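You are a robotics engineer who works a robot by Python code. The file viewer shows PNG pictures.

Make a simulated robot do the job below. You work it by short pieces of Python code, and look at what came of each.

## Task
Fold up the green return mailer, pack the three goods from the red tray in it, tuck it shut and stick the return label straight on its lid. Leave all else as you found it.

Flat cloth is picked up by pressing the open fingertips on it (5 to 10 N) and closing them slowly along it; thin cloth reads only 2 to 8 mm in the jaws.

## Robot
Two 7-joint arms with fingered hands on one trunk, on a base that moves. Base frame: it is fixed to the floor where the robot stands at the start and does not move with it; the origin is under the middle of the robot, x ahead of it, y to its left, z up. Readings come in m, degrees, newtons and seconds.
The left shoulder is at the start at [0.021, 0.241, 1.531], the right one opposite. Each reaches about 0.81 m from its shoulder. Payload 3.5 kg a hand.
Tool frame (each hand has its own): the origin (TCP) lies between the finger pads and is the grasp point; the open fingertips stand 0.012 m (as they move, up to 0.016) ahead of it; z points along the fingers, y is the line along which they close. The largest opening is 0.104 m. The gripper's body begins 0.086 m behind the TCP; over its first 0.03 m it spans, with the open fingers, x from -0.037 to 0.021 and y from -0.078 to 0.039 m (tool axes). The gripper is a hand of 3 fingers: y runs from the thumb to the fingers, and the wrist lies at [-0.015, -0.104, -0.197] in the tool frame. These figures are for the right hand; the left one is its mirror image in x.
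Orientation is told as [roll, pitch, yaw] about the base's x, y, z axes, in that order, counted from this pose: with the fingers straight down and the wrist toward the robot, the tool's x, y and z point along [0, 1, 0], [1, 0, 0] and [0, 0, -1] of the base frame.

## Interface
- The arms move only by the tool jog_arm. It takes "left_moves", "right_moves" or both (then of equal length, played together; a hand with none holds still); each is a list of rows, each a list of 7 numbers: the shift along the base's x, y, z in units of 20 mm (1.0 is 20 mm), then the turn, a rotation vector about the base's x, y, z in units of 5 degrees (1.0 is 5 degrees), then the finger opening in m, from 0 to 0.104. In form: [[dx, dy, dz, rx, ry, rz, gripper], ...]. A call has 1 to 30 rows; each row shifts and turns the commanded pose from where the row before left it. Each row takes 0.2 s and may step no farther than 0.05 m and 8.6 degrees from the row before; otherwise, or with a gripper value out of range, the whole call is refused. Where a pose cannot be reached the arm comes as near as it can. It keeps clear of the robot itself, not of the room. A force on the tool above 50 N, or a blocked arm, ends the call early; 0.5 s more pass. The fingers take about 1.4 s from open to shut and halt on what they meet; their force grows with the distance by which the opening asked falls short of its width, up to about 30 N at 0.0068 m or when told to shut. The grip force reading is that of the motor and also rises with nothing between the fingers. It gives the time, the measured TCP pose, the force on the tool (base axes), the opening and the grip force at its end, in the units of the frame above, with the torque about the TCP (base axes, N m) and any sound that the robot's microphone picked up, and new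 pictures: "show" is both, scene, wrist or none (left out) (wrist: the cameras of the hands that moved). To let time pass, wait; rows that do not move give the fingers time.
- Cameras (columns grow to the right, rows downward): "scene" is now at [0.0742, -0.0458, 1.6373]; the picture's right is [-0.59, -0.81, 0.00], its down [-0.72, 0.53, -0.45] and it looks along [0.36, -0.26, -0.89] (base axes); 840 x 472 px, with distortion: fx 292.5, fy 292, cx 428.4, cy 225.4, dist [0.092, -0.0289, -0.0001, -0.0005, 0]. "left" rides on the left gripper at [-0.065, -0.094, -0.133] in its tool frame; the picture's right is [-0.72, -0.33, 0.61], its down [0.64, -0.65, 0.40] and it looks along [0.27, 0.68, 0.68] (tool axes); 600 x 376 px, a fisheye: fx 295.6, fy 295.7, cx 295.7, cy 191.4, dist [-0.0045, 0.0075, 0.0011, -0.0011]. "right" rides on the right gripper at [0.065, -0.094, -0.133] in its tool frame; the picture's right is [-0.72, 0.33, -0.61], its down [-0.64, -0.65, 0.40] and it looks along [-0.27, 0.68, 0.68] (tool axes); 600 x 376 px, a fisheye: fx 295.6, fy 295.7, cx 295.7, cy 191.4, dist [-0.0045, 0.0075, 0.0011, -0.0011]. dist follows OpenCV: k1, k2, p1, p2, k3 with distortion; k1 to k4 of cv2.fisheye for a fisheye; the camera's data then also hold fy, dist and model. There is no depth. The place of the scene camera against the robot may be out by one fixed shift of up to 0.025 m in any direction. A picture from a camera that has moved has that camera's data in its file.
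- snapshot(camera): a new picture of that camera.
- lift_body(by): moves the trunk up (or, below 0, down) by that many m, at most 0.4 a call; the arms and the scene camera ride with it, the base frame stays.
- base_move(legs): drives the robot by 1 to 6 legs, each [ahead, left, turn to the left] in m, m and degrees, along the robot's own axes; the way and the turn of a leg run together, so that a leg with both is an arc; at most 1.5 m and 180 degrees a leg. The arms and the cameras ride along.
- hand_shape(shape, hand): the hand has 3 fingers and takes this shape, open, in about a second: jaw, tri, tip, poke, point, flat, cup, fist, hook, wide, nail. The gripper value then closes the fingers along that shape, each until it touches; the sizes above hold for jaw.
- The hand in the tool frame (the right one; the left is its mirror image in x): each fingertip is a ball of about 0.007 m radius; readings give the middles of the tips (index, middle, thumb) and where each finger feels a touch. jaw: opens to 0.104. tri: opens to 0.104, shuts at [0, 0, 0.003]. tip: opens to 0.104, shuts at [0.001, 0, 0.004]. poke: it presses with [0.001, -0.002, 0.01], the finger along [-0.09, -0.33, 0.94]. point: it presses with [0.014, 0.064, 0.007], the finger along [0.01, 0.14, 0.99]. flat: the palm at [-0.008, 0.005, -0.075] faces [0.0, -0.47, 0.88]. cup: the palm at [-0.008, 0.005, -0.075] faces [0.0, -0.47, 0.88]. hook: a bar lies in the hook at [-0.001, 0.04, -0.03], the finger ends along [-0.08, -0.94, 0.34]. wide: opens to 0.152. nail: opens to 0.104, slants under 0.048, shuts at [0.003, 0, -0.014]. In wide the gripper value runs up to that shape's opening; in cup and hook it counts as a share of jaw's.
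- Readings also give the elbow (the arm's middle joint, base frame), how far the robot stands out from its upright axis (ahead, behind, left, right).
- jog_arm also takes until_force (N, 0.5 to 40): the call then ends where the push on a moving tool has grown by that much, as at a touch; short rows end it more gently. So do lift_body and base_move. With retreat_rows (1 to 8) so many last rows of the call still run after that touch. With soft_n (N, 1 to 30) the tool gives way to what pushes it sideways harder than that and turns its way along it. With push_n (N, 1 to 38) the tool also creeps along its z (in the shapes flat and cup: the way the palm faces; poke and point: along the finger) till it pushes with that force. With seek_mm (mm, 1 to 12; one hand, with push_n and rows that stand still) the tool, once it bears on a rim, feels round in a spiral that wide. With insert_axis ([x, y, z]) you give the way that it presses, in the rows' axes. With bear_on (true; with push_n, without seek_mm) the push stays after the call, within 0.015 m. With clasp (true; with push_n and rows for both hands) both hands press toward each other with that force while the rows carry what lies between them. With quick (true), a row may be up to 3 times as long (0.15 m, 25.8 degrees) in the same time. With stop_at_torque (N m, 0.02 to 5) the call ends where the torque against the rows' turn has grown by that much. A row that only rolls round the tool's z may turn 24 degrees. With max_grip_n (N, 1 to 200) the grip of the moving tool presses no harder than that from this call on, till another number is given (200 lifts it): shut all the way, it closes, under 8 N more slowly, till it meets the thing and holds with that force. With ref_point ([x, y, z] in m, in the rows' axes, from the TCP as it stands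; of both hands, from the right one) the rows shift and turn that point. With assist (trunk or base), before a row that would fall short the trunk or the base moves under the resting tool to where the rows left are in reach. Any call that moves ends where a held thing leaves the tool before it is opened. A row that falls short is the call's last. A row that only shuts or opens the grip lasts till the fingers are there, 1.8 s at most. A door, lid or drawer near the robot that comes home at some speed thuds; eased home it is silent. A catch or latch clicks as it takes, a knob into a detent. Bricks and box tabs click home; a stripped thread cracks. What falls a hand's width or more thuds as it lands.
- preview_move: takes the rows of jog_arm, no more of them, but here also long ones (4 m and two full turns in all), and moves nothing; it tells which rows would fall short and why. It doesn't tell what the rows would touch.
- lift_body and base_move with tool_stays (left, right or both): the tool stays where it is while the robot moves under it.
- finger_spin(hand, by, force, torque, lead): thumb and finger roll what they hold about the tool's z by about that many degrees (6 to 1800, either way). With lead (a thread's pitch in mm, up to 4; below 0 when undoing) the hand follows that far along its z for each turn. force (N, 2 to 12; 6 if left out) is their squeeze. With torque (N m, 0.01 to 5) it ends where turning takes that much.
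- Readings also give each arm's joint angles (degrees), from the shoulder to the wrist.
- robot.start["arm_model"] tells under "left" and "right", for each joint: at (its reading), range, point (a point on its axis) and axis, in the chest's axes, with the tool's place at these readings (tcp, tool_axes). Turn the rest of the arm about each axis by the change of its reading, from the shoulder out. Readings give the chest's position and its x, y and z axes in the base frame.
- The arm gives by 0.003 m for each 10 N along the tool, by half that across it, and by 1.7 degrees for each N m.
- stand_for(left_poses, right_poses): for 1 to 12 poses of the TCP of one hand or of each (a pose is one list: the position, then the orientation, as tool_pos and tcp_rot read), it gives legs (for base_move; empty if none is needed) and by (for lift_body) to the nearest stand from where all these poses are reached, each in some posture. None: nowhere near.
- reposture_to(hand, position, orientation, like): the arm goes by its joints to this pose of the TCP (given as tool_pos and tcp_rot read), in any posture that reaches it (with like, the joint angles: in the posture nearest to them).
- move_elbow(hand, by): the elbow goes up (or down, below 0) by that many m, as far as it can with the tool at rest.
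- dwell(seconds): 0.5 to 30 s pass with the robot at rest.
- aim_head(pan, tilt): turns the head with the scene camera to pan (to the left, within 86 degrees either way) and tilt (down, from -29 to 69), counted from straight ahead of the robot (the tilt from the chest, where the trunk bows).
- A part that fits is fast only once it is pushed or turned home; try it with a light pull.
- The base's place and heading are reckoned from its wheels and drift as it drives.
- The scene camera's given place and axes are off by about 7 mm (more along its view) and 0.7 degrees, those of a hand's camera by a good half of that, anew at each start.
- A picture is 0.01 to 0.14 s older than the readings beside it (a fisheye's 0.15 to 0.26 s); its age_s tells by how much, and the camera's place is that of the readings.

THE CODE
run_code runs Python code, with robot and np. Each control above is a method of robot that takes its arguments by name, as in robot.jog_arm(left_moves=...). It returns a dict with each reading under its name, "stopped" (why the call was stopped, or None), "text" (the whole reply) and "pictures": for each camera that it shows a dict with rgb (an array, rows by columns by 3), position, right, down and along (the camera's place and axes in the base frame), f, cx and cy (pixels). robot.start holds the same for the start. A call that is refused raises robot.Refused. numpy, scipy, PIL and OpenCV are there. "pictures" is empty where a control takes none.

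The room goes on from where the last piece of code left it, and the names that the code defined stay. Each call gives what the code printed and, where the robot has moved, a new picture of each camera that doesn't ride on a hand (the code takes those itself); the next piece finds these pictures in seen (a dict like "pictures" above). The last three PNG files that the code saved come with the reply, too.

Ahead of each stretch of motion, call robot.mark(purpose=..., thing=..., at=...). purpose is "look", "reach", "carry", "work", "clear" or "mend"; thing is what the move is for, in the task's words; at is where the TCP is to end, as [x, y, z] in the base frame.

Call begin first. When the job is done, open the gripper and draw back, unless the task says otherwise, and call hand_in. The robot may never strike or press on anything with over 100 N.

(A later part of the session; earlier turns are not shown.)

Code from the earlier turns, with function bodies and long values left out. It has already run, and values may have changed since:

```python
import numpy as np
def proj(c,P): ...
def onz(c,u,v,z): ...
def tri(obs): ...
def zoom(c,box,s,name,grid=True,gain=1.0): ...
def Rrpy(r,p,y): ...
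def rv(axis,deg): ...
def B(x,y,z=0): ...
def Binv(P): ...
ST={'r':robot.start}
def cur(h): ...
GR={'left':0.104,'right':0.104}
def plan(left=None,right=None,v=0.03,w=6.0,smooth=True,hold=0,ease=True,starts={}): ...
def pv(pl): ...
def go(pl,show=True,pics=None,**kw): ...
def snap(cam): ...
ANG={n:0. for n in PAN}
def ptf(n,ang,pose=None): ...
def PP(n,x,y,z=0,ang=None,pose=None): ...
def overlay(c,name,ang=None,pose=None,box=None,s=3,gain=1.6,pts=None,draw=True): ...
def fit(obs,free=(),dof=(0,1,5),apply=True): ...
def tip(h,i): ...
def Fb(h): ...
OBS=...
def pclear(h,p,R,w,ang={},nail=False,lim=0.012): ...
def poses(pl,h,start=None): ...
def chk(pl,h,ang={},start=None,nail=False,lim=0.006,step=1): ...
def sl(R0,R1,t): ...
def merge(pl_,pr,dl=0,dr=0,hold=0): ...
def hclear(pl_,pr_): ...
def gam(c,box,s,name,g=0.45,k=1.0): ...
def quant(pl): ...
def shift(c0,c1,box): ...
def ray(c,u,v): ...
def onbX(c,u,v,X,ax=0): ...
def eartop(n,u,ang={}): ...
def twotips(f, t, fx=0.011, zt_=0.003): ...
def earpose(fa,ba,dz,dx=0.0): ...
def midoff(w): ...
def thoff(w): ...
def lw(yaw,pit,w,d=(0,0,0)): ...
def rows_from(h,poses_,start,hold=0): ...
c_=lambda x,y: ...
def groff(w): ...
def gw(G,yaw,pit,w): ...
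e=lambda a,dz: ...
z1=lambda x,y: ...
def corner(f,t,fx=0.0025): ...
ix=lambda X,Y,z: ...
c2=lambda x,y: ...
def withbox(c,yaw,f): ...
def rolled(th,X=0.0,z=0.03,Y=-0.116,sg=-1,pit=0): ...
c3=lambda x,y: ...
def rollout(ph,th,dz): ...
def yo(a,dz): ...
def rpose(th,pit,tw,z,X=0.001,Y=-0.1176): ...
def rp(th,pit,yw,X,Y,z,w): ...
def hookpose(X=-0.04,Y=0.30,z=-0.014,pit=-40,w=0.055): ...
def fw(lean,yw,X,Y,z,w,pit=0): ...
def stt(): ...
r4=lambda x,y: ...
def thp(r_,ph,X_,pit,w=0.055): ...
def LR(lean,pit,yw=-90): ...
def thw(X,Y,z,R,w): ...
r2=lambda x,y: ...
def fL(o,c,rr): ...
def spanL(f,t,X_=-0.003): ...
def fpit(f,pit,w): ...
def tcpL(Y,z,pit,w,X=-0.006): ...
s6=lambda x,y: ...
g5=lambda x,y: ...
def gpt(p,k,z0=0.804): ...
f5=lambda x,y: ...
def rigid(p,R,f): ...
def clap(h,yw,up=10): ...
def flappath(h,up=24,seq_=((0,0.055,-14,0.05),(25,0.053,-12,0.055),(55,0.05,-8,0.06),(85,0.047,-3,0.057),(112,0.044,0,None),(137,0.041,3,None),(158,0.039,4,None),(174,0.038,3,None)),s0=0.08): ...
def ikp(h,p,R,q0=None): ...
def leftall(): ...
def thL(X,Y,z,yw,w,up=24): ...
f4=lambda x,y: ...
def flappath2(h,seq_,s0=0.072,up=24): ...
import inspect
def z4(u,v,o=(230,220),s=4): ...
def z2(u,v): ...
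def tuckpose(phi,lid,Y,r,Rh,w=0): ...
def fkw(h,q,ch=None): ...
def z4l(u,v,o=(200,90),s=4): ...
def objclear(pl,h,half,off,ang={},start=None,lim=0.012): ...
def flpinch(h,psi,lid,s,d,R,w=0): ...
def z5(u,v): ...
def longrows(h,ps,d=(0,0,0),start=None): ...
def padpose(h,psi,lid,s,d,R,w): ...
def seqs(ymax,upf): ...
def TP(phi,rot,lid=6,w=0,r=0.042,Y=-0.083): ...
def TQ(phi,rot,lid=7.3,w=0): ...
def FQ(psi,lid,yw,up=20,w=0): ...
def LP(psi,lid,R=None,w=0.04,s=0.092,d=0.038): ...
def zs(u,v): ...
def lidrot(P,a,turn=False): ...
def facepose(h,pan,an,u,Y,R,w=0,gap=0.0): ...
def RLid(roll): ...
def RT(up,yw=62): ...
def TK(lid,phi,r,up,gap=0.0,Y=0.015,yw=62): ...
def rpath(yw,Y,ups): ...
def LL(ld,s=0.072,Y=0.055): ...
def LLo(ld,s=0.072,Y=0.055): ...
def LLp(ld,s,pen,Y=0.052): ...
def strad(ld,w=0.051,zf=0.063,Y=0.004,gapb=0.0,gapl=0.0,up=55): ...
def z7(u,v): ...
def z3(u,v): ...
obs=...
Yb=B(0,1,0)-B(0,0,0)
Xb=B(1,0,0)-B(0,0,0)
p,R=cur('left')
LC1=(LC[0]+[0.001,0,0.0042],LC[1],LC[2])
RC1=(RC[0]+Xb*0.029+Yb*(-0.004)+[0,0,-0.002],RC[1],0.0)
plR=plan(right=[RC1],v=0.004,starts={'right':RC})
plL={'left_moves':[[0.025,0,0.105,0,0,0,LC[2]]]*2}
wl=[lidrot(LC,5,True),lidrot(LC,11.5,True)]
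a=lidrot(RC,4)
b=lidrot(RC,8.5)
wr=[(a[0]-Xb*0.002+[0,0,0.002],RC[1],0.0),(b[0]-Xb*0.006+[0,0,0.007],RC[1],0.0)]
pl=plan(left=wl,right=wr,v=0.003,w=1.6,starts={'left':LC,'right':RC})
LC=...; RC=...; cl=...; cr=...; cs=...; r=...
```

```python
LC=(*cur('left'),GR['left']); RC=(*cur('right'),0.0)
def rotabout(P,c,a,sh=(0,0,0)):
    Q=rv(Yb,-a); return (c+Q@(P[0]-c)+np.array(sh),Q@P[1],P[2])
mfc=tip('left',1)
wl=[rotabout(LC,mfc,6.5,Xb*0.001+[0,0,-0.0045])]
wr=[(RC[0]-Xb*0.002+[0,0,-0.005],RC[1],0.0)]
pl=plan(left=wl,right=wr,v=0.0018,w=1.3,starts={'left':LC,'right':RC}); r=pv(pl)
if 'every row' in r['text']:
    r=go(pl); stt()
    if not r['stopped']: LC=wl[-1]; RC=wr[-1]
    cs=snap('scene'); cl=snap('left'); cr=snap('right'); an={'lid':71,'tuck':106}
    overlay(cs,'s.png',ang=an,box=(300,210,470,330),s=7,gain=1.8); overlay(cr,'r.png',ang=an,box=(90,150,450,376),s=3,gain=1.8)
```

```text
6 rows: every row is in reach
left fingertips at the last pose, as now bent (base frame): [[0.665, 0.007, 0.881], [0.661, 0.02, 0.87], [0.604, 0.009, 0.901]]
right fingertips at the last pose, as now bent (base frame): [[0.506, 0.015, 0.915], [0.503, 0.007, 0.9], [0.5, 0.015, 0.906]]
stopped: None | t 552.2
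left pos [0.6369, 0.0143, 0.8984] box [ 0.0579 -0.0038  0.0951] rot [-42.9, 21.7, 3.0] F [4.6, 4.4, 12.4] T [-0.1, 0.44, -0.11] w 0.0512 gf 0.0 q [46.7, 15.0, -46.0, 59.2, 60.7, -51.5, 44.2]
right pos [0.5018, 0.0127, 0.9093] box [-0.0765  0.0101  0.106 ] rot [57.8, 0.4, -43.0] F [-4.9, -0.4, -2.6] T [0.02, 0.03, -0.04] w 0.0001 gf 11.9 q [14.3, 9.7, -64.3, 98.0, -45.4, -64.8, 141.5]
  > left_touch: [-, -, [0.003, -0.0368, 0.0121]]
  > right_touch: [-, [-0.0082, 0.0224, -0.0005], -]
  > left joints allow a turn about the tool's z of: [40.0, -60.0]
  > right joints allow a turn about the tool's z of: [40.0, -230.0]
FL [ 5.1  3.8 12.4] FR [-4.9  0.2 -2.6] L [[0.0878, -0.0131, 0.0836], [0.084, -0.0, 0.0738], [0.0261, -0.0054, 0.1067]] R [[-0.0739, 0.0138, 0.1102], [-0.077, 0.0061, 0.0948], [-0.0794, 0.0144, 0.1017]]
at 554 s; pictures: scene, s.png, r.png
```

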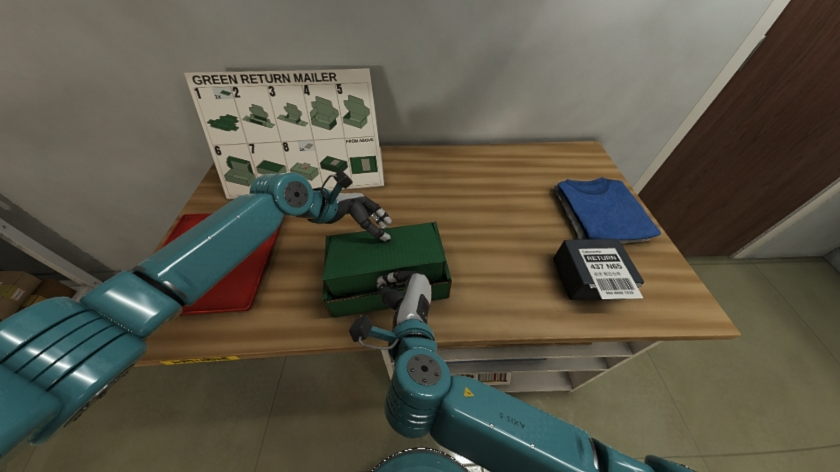

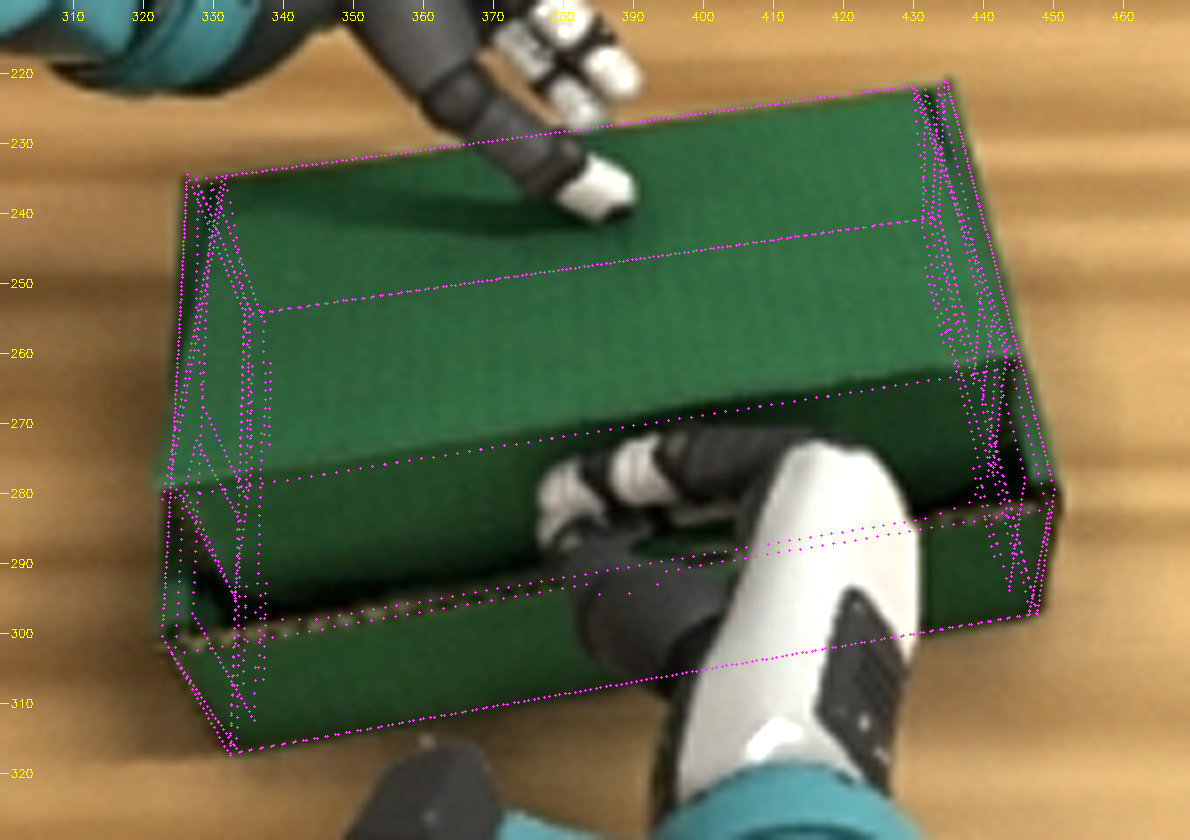

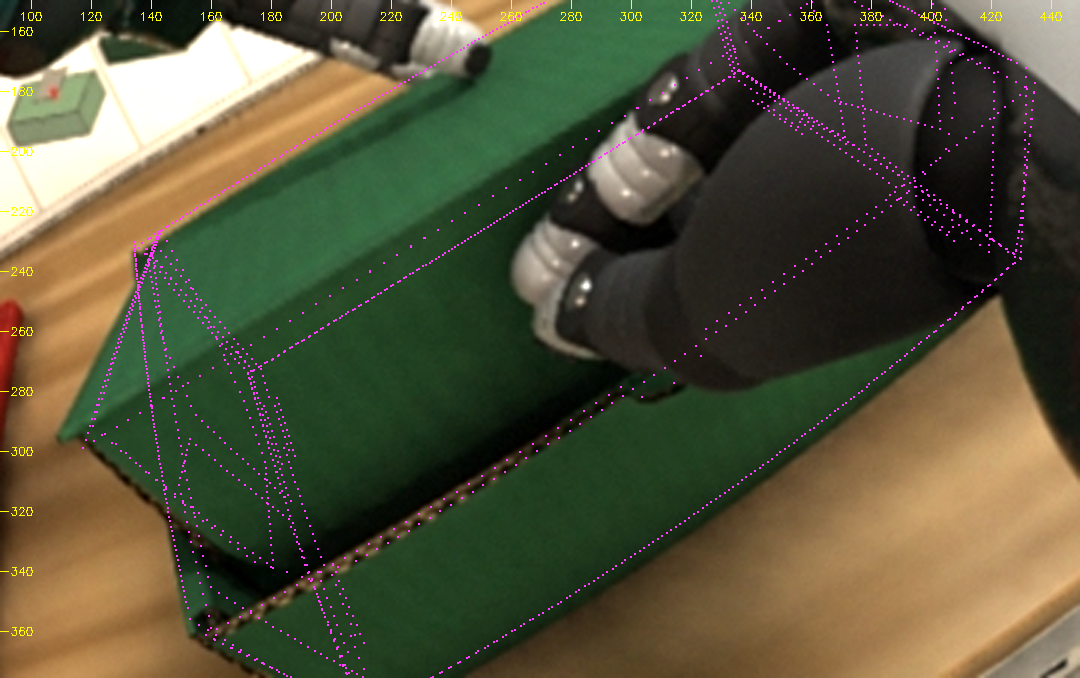

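```python
mfc=tip('left',1)
wl=[rotabout(LC,mfc,1),rotabout(LC,mfc,4),rotabout(LC,mfc,8),rotabout(LC,mfc,9)]
Rup=clap('right',49,52)
wr=[(RC[0]-Xb*0.009+[0,0,0.002],RC[1],0.0),(RC[0]-Xb*0.018+[0,0,0.012],sl(RC[1],Rup,0.25),0.0),(B(-0.085,0.008,0.135),sl(RC[1],Rup,0.7),0.0),(B(-0.056,0.006,0.131),Rup,0.0)]
pl=plan(left=wl,right=wr,v=[0.004,0.007,0.01,0.011],w=4,starts={'left':LC,'right':RC}); r=pv(pl); chk(pl,'right',{'lid':76,'tuck':90},RC,lim=0.004); print(hclear(wl[-1],wr[-1]))
if 'every row' in r['text']:
    robot.mark(purpose='work',thing='lid of the green mailer',at=B(-0.056,0.006,0.095).tolist())
    r=go(pl); stt()
    if not r['stopped']: LC=wl[-1]; RC=wr[-1]
    cs=snap('scene'); cl=snap('left'); cr=snap('right'); an={'lid':82,'tuck':90}
    overlay(cs,'s.png',ang=an,box=(300,210,470,330),s=7,gain=1.8); overlay(cr,'r.png',ang=an,s=2,gain=1.8)
```

```text
11 rows: every row is in reach
left fingertips at the last pose, as now bent (base frame): [[0.664, 0.007, 0.881], [0.661, 0.02, 0.87], [0.599, 0.009, 0.892]]
right fingertips at the last pose, as now bent (base frame): [[0.527, 0.016, 0.936], [0.521, 0.004, 0.925], [0.519, 0.014, 0.93]]
   0 [-0.078  0.008  0.108] 0.0 {'lid': (-0.007, 50), 'tuck': (-0.0061, 60)}
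   1 [-0.081  0.008  0.108] 0.0 {'lid': (-0.0036, 50), 'tuck': (-0.0057, 50)}
   2 [-0.085  0.008  0.11 ] 0.0 {'lid': (0.0004, 50), 'tuck': (-0.002, 50)}
0.052
stopped: None | t 558.5
left pos [0.633, 0.0138, 0.8894] box [ 0.0539 -0.0039  0.0861] rot [-41.7, 12.3, 3.3] F [0.4, 0.4, 2.7] T [-0.04, 0.09, -0.03] w 0.0503 gf 0.1 q [41.5, 17.6, -46.8, 67.3, 52.2, -43.6, 46.9]
right pos [0.5241, 0.0125, 0.9322] box [-0.0544  0.0073  0.1289] rot [38.0, 0.1, -42.5] F [0.0, -0.5, 0.1] T [0.01, -0.02, 0.03] w 0.0001 gf 12.0 q [22.7, 2.0, -59.3, 99.5, -27.4, -83.7, 114.3]
  > left_touch: [-, -, [0.0058, -0.0367, 0.0118]]
  > left joints allow a turn about the tool's z of: [20.0, -70.0]
  > right joints allow a turn about the tool's z of: [20.0, -360.0]
FL [0.4 0.4 2.7] FR [-0.1 -0.5  0.1] L [[0.0854, -0.0131, 0.0796], [0.0845, 0.0006, 0.0707], [0.0214, -0.0036, 0.0908]] R [[-0.0483, 0.0122, 0.1307], [-0.0571, 0.0015, 0.1189], [-0.0579, 0.0108, 0.1246]]
at 560 s; pictures: scene, s.png, r.png
```

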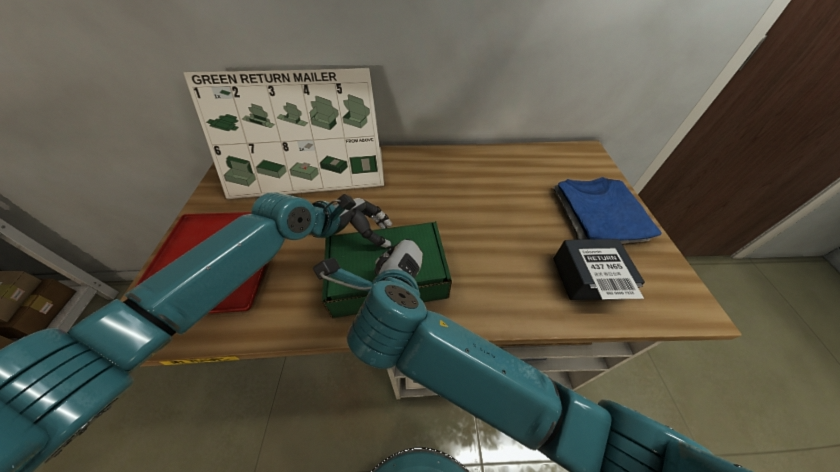

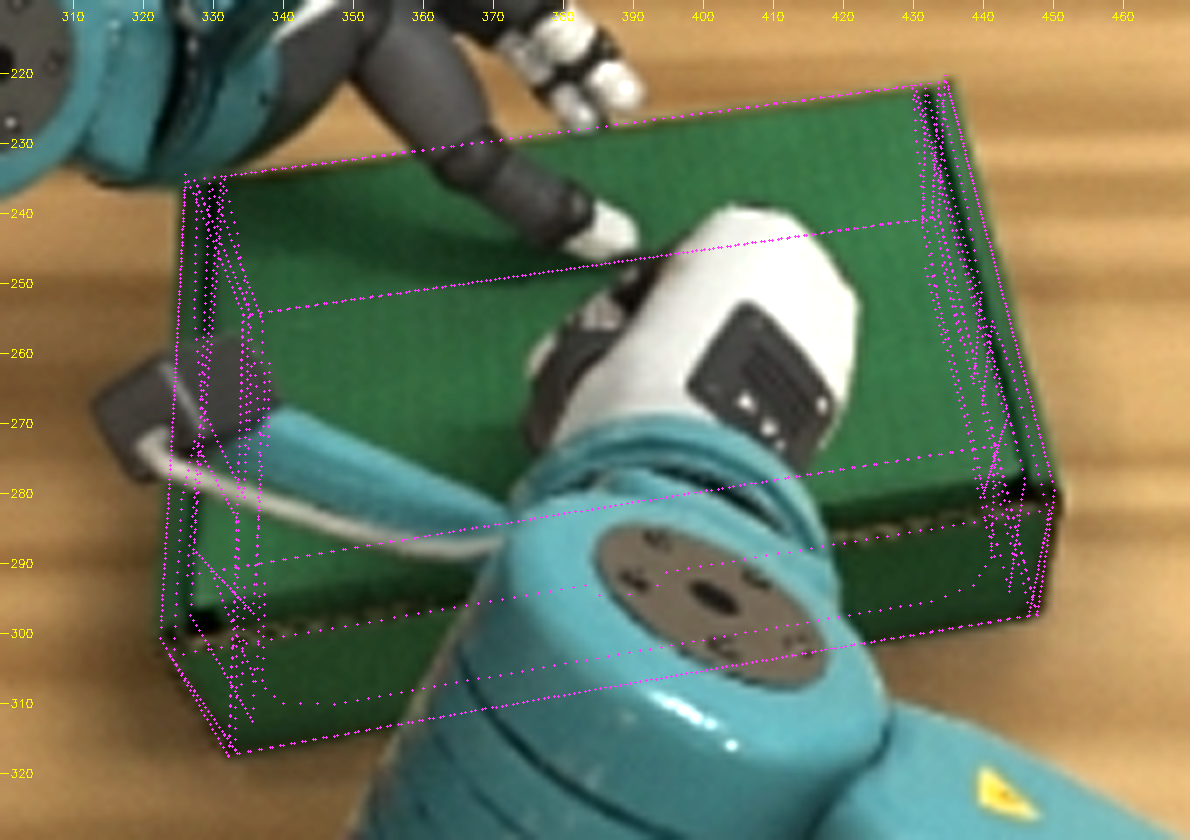

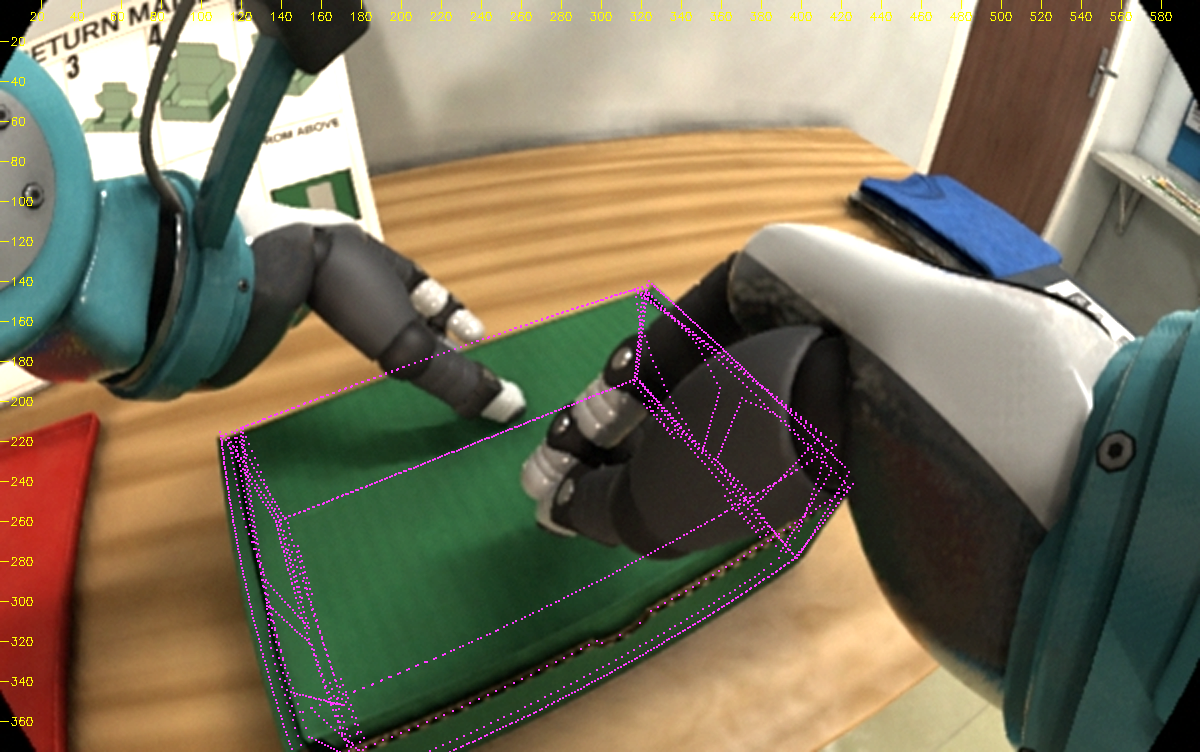

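```python
pl=plan(right=[(B(-0.054,0.006,0.108),Rup,0.0)],v=0.009,starts={'right':RC}); r=go(pl,show=False); RC=(B(-0.054,0.006,0.108),Rup,0.0); print(Fb('right'))
pl=plan(right=[(B(-0.054,0.006,0.083),Rup,0.0)],v=0.004,ease=False,starts={'right':RC})
r=go(pl,until_force=9); stt(); print([l for l in r['text'].split('\n') if 'sound' in l.lower() or 'click' in l.lower()])
cs=snap('scene'); cl=snap('left'); cr=snap('right'); an={'lid':89,'tuck':88}
overlay(cs,'s.png',ang=an,box=(300,210,470,330),s=7,gain=1.8,draw=False); overlay(cr,'r.png',ang=an,s=2,gain=1.8,draw=False); overlay(cl,'l.png',ang=an,s=2,gain=1.8,draw=False)
```

```text
[ 0.6419  0.3286 -0.3   ]
stopped: stopped in row 7 (right hand): the force on the tool changed by as much as was asked; the commanded pose now lies on the row's line, as far along as the tool got | t 565.3
left pos [0.6336, 0.0128, 0.8865] box [ 0.0544 -0.0049  0.0832] rot [-41.7, 12.2, 3.3] F [0.1, -0.5, 0.3] T [-0.02, -0.01, -0.02] w 0.0514 gf 0.1 q [41.3, 17.5, -46.9, 67.2, 51.9, -43.2, 47.0]
right pos [0.5257, 0.0133, 0.8937] box [-0.0527  0.0079  0.0904] rot [38.4, 0.0, -42.5] F [-0.7, -0.5, 2.5] T [-0.03, 0.0, 0.02] w 0.0001 gf 12.4 q [21.5, 2.3, -60.3, 92.6, -29.4, -77.0, 119.2]
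  > right joints allow a turn about the tool's z of: [20.0, -360.0]
  > stopped in row 7 (right hand): the force on the tool changed by as much as was asked; the commanded pose now lies on the row's line, as far along as the tool got
FL [ 0.  -0.5  0.3] FR [-0.8 -0.4  2.5] L [[0.0859, -0.0141, 0.0767], [0.0849, -0.0012, 0.0684], [0.0204, -0.0058, 0.0883]] R [[-0.0479, 0.0112, 0.0912], [-0.0552, 0.0013, 0.0812], [-0.0561, 0.0115, 0.0861]]
[]
at 567 s; pictures: scene, s.png, r.png, l.png
```

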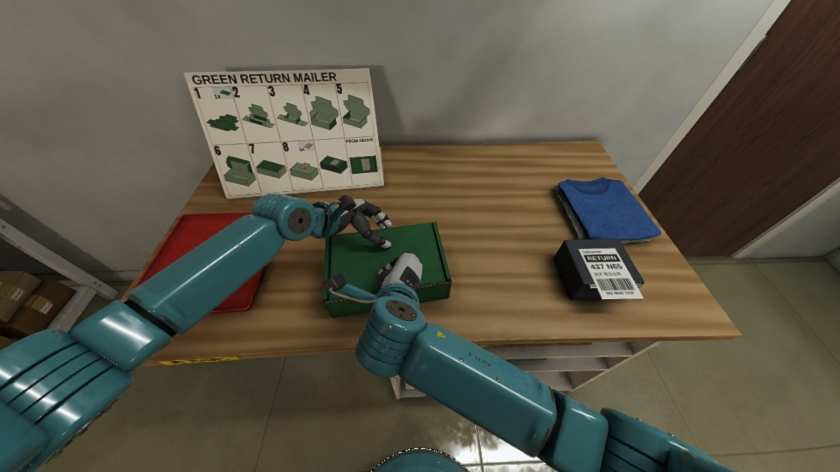

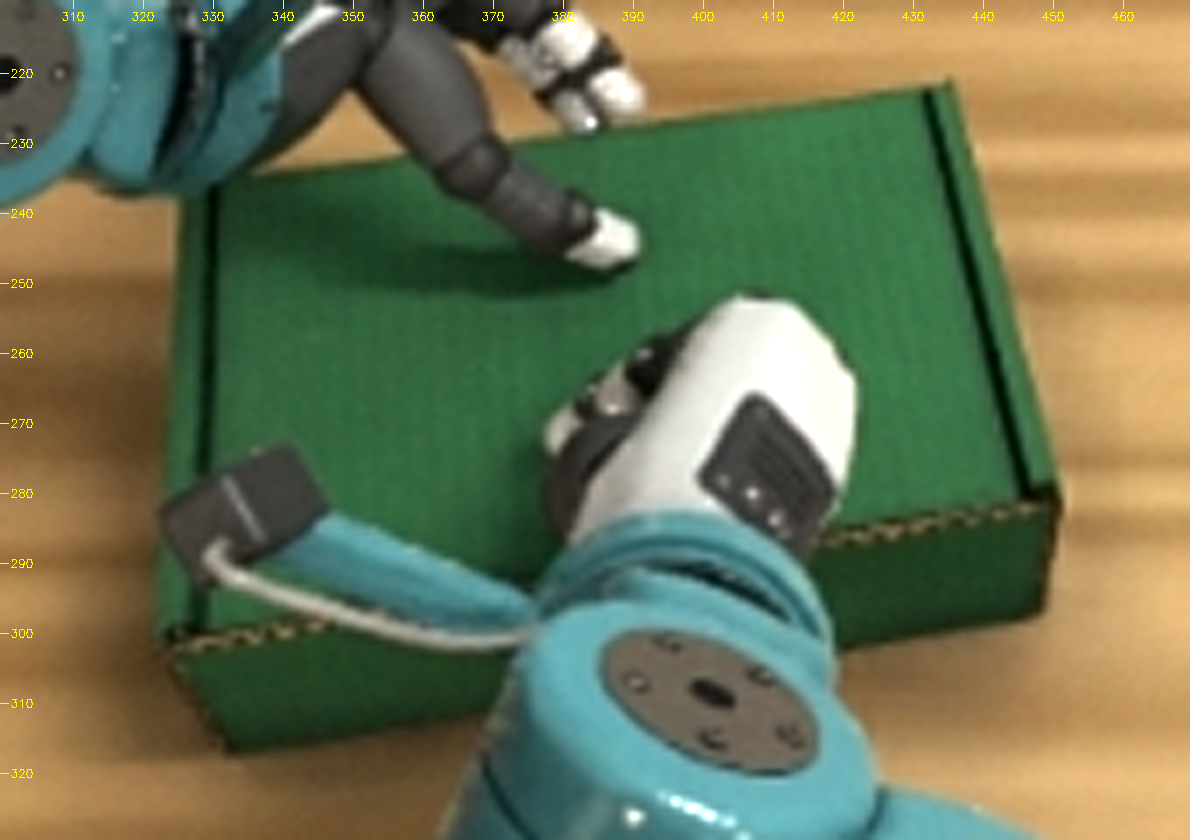

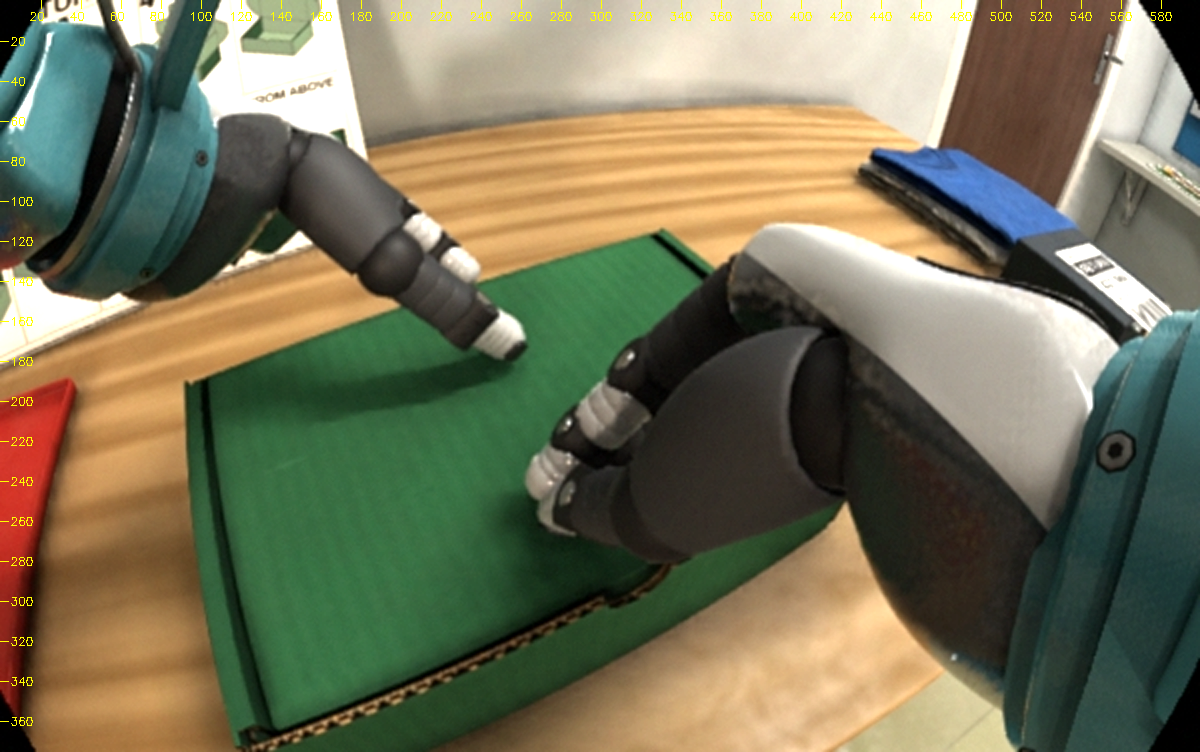

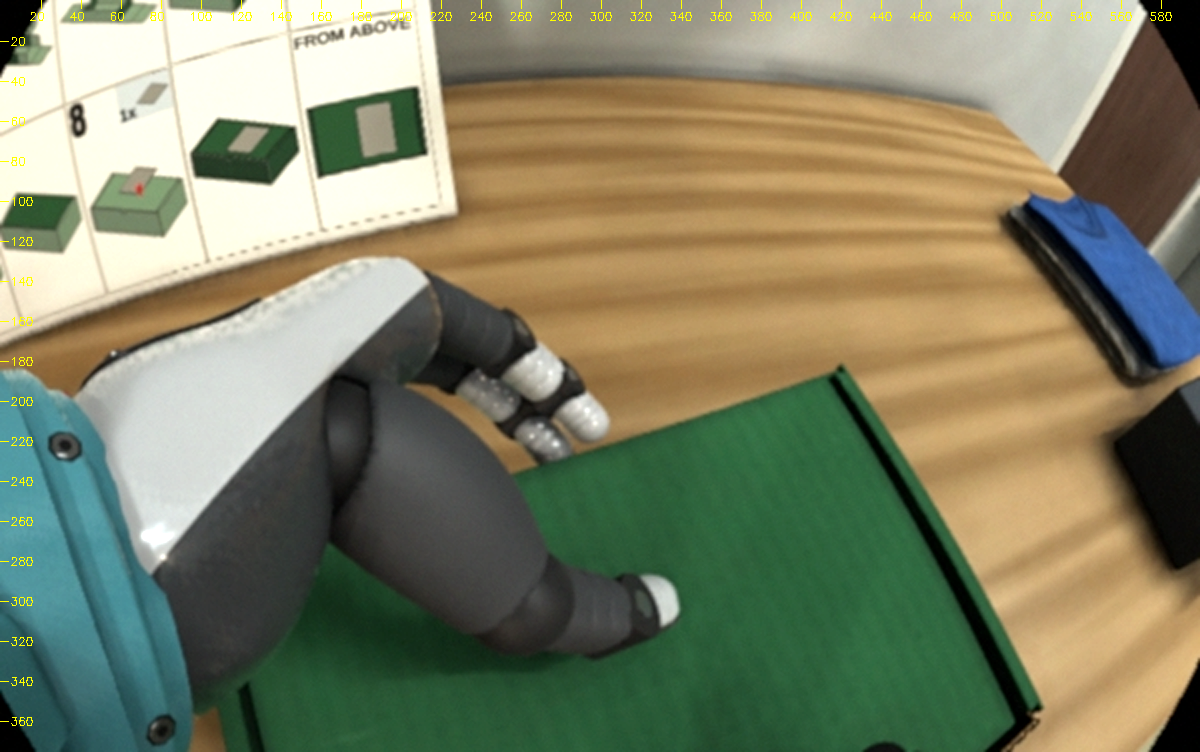

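```python
zoom(cs,(540,225,660,315),9,'s.png',gain=1.0)
zoom(cr,(500,90,600,190),9,'r.png',gain=1.0)
print(OBS)
```

```text
{'stand': ([0.495, -0.505, 0.79], [0.607, -0.38, 0.872]), 'label': ([0.46, -0.485, 0.866], [0.5, -0.398, 0.873]), 'shirts': ([0.63, -0.69, 0.79], [0.87, -0.44, 0.85]), 'tray': ([0.51, 0.295, 0.79], [0.8, 0.56, 0.835]), 'board': ([0.83, 0.03, 0.79], [1.05, 0.5, 1.15]), 'table': ([0.412, -0.7, 0.76], [1.08, 0.57, 0.801])}
at 567 s; pictures: s.png, r.png
```

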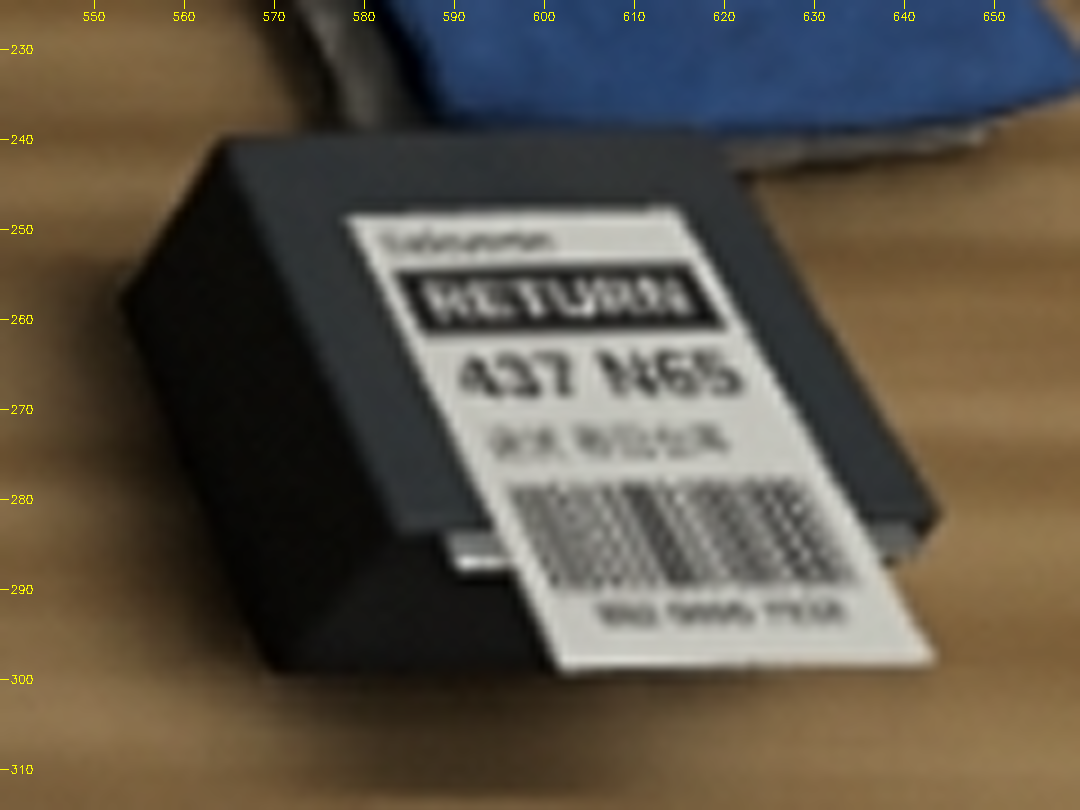

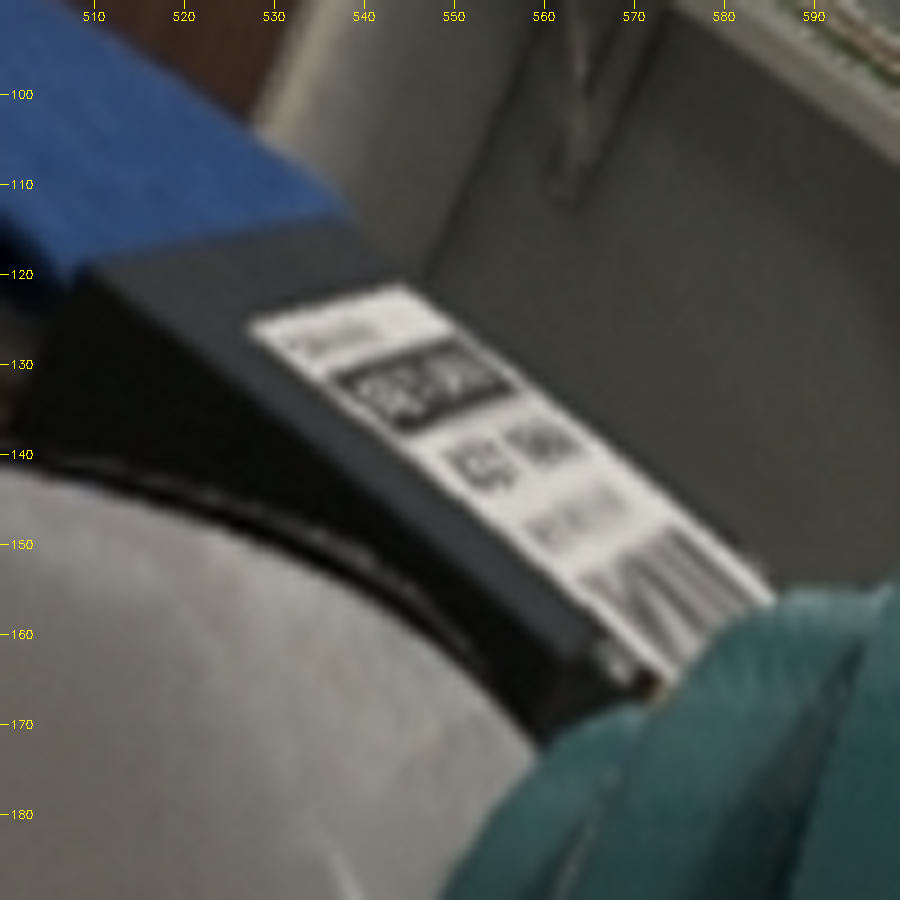

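```python
def z9(u,v,o=(540,225)): return z4(u,v,o=o,s=9)
lc={'BL':(345,216),'BR':(680,208),'FR':(938,661),'FL':(562,671)}
for z in (0.869,0.872):
    Pl={k:onz(cs,*z9(*v),z) for k,v in lc.items()}; print(z,{k:np.round(v,4).tolist() for k,v in Pl.items()})
print('tri BL',tri([(cs,*z9(*lc['BL'])),(cr,*z9(245,324,o=(500,90)))]) if True else None)
print('peel bar',np.round(onz(cs,*z9(455,572),0.868),4),np.round(onz(cs,*z9(445,533),0.868),4),'stand front bottom',np.round(onz(cs,*z9(280,672),0.801),4))
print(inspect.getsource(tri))
```

```text
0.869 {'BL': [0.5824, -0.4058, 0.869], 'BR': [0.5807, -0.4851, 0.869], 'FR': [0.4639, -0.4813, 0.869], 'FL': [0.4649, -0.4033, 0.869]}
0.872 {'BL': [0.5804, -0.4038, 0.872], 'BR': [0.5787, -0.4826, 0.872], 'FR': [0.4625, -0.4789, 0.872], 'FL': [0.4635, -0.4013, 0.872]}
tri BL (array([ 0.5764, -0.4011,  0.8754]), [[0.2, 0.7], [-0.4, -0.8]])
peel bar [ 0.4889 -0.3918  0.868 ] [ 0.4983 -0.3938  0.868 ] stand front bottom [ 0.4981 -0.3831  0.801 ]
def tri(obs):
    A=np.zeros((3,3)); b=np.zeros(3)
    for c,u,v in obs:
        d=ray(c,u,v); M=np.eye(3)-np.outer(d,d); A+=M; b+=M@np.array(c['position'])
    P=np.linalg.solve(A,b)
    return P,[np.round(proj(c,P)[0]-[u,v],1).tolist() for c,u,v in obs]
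at 567 s; pictures: none, as the robot has not moved
```

```python
ANG.update(lid=90,tuck=88,front=88)
RC=(*cur('right'),0.0); LC=(*cur('left'),GR['left'])
Rlab=rv([0,0,1],-1.5)@Rrpy(0,-76,0)
PG=(np.array([0.425,-0.442,0.884]),Rlab,0.04)
wr=[(RC[0]+[-0.003,-0.003,0.025],RC[1],0.0),(np.array([0.495,-0.13,0.955]),sl(RC[1],Rlab,0.25),0.01),(np.array([0.445,-0.33,0.93]),sl(RC[1],Rlab,0.75),0.03),PG]
plR=quant(plan(right=wr,v=[0.012,0.034,0.04,0.028],w=6.5,starts={'right':RC}))
RLp=clap('left',0,52)
LW=(B(0.05,0.17,0.145),RLp,0.0)
wl=[(LC[0]+Xb*0.006+[0,0,0.026],LC[1],LC[2]),(B(0.056,0.08,0.135),sl(LC[1],RLp,0.6),0.025),LW]
plL=quant(plan(left=wl,v=[0.011,0.022,0.02],w=5,starts={'left':LC}))
pl=merge(plL,plR); r=pv(pl); chk(pl,'right',{},RC,lim=0.01); chk(pl,'left',{},LC,lim=0.006); print(min(hclear(a,b) for a,b in zip(poses(pl,'left',LC),poses(pl,'right',RC))))
```

```text
18 rows: every row is in reach
left fingertips at the last pose, as now bent (base frame): [[0.641, 0.182, 0.949], [0.64, 0.196, 0.94], [0.574, 0.18, 0.946]]
right fingertips at the last pose, as now bent (base frame): [[0.428, -0.439, 0.884], [0.428, -0.455, 0.886], [0.426, -0.447, 0.879]]
   0 [-0.053  0.008  0.097] 0.0 {'lid': (0.0039, 60)}
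   0 [ 0.056 -0.005  0.089] 0.051 {'back': (-0.0003, 60), 'lid': (0.0031, 60)}
   1 [ 0.059 -0.005  0.099] 0.051 {'back': (0.0046, 60), 'lid': (0.0058, 60)}
0.052
at 569 s; pictures: scene
```

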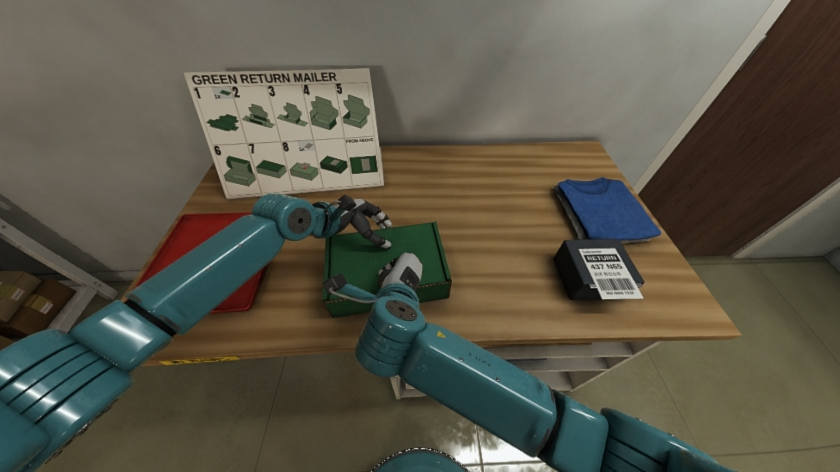

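```python
robot.mark(purpose='reach',thing='return label',at=[0.472,-0.442,0.871])
r=go(pl); LC=LW; RC=PG; stt()
cs=snap('scene'); cl=snap('left'); cr=snap('right')
overlay(cs,'s.png',box=(300,210,470,330),s=7,gain=1.6,draw=False); overlay(cr,'r.png',s=2,gain=1.2,draw=False); overlay(cl,'l.png',s=2,gain=1.6,draw=False)
```

```text
stopped: None | t 573.3
left pos [0.6086, 0.1859, 0.9482] box [0.0494 0.1699 0.1449] rot [-38.2, 0.1, 6.5] F [0.5, 0.9, 0.4] T [-0.02, 0.0, -0.02] w 0.0 gf 12.0 q [29.7, 45.5, -37.2, 92.4, 58.3, -38.9, 43.1]
right pos [0.4259, -0.4424, 0.8835] box [-0.2041 -0.4333  0.0802] rot [0.2, -75.8, -1.7] F [-0.5, -0.2, -0.4] T [0.02, 0.04, -0.04] w 0.0383 gf 0.1 q [4.0, 51.1, -70.5, 66.2, -101.9, -94.4, 166.2]
  > left joints allow a turn about the tool's z of: [10.0, -140.0]
  > right joints allow a turn about the tool's z of: [10.0, -130.0]
FL [0.6 0.8 0.4] FR [-0.5 -0.1 -0.4] L [[0.0528, 0.1619, 0.146], [0.0515, 0.1763, 0.1357], [0.0449, 0.1699, 0.1425]] R [[-0.1924, -0.4289, 0.1057], [-0.195, -0.4464, 0.1053], [-0.2086, -0.4331, 0.0526]]
at 573 s; pictures: scene, s.png, r.png, l.png
```

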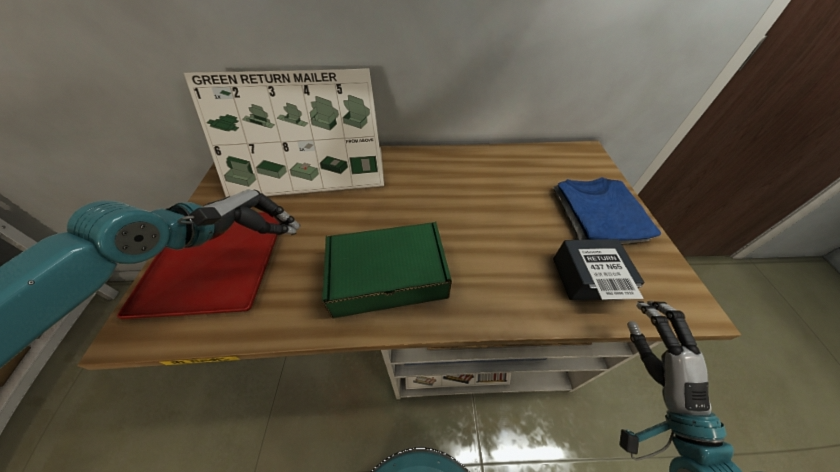

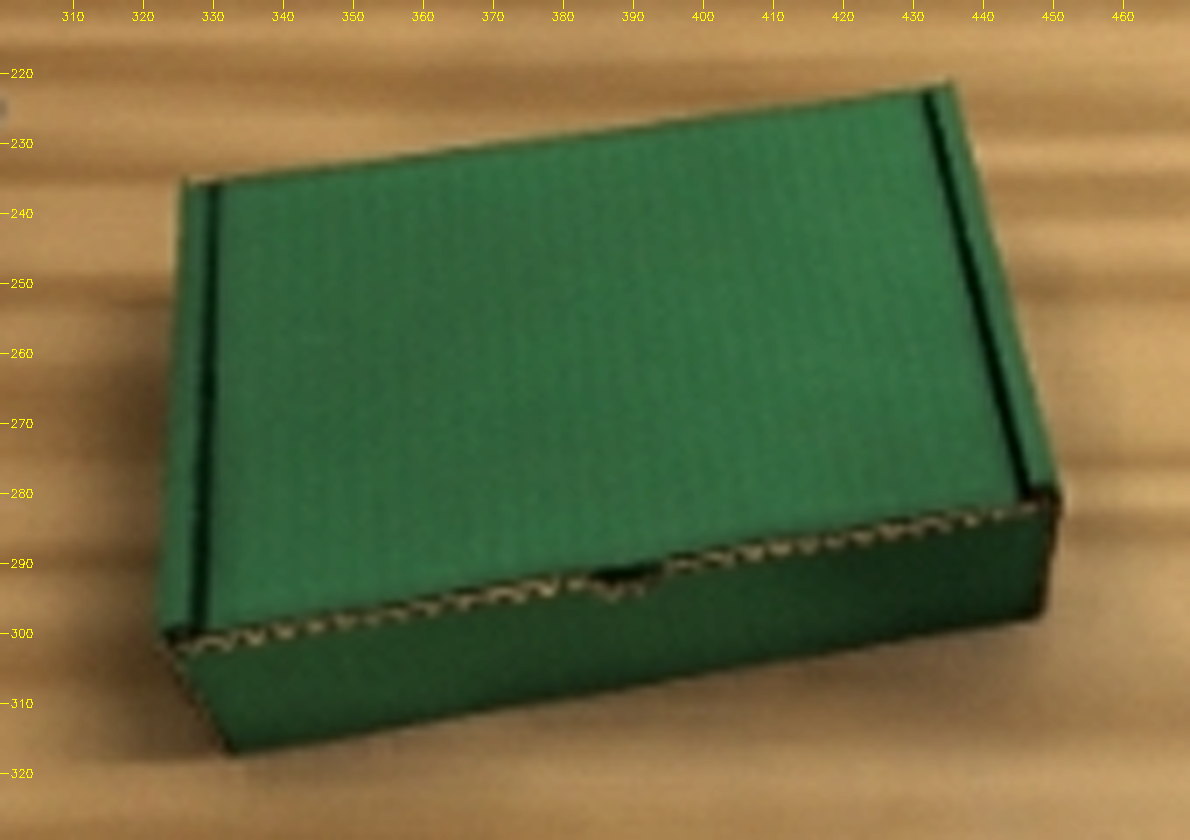

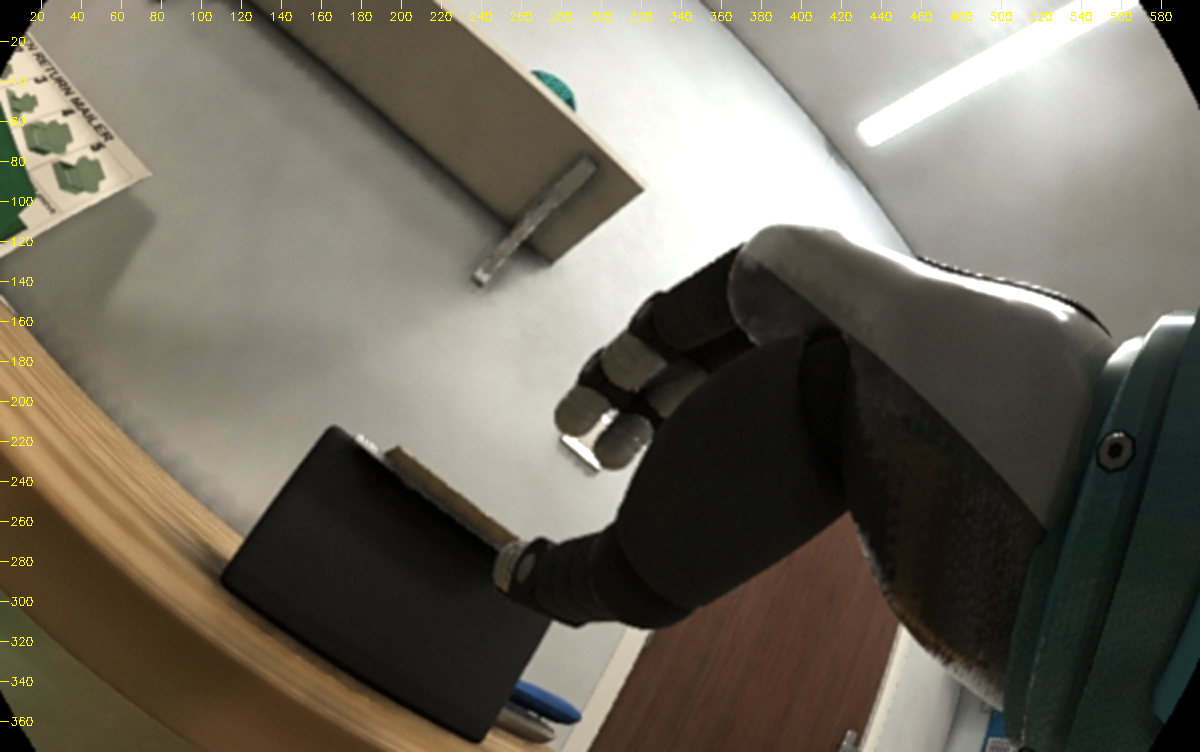

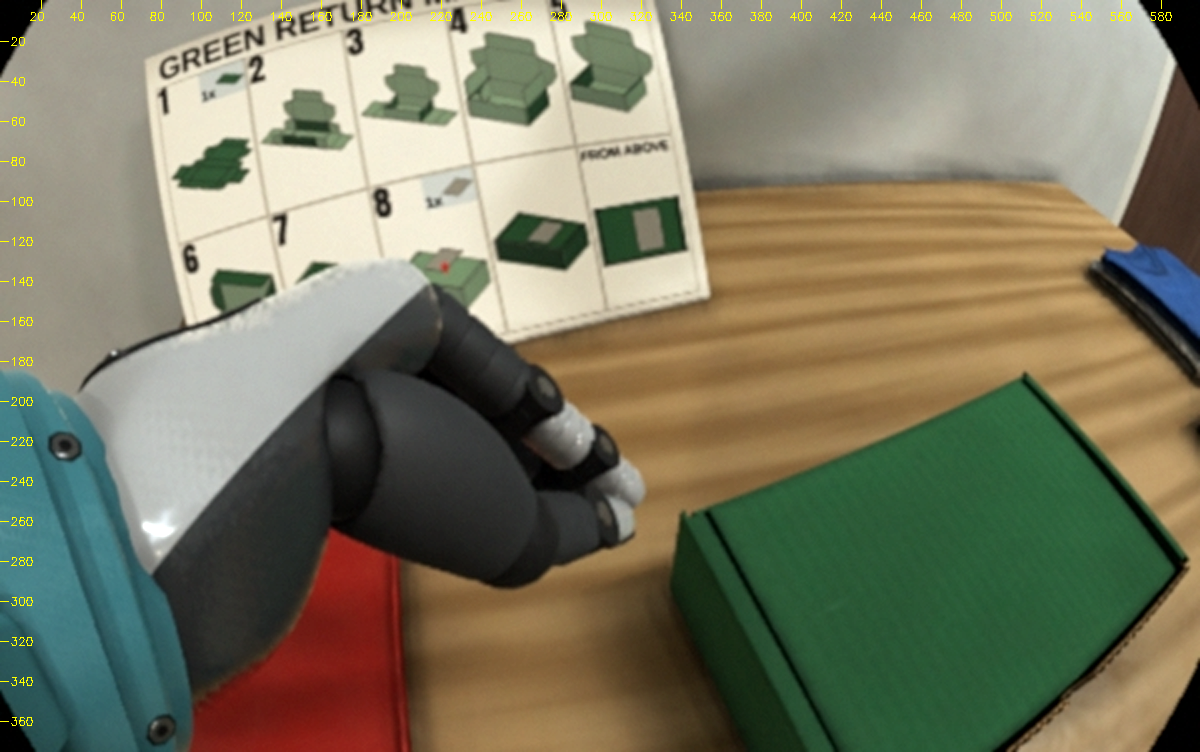

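```python
gam(cr,(150,195,290,305),9,'r.png',g=0.6,k=1.5)
zoom(cs,(540,225,700,345),7,'s.png')
P,res=tri([(cs,*z9(*lc['FL'])),(cr,*z2(399,446))]); print('FL',np.round(P,4),res)
P,res=tri([(cs,*z9(455,572)),(cr,*z2(360,434))]); print('bar',np.round(P,4),res)
for uv in [(399,446),(460,492),(520,542)]:
    d=ray(cr,*z2(*uv)); c=np.array(cr['position']); t=(0.4645-c[0])/d[0]; print(np.round(c+t*d,4))
# scene-camera bias at this place, from the right fingertips
for i in range(3): print(np.round(tip('right',i),4),np.round(proj(cs,tip('right',i))[0],1))
obs=[(cs,'obR',*z7(954,80)),(cs,'obL',*z7(183,178)),(cs,'ofL',*z7(157,630)),(cs,'ofR',*z7(1060,485)),(cs,'FR',*z7(1043,614)),(cs,'FL',*z7(232,756)),(cl,'obR',*z2(1027,372)),(cl,'obL',*z2(682,513)),(cl,'ofR',*z2(1187,561))]
fit(obs,free=[],dof=(0,1,5),apply=False)
```

```text
FL [ 0.4638 -0.4029  0.872 ] [[0.6, -0.0], [-1.5, -0.2]]
bar [ 0.4874 -0.3914  0.872 ] [[0.8, -0.1], [-1.9, -0.3]]
[ 0.4645 -0.4039  0.8727]
[ 0.4645 -0.4298  0.8733]
[ 0.4645 -0.4579  0.8719]
[ 0.437  -0.4367  0.909 ] [639.6 303.2]
[ 0.4365 -0.4543  0.9086] [649.9 303.2]
[ 0.4214 -0.4428  0.8559] [631.4 323.8]
pose [-0.0009  0.0002  0.      0.      0.     -0.0082] {}
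res [[-1.4, -0.2], [0.3, 0.0], [0.4, 1.7], [-0.9, 1.4], [-1.0, 0.6], [-0.6, 0.4], [-2.4, -0.1], [1.3, -1.1], [0.6, -0.6]]
at 573 s; pictures: r.png, s.png
```

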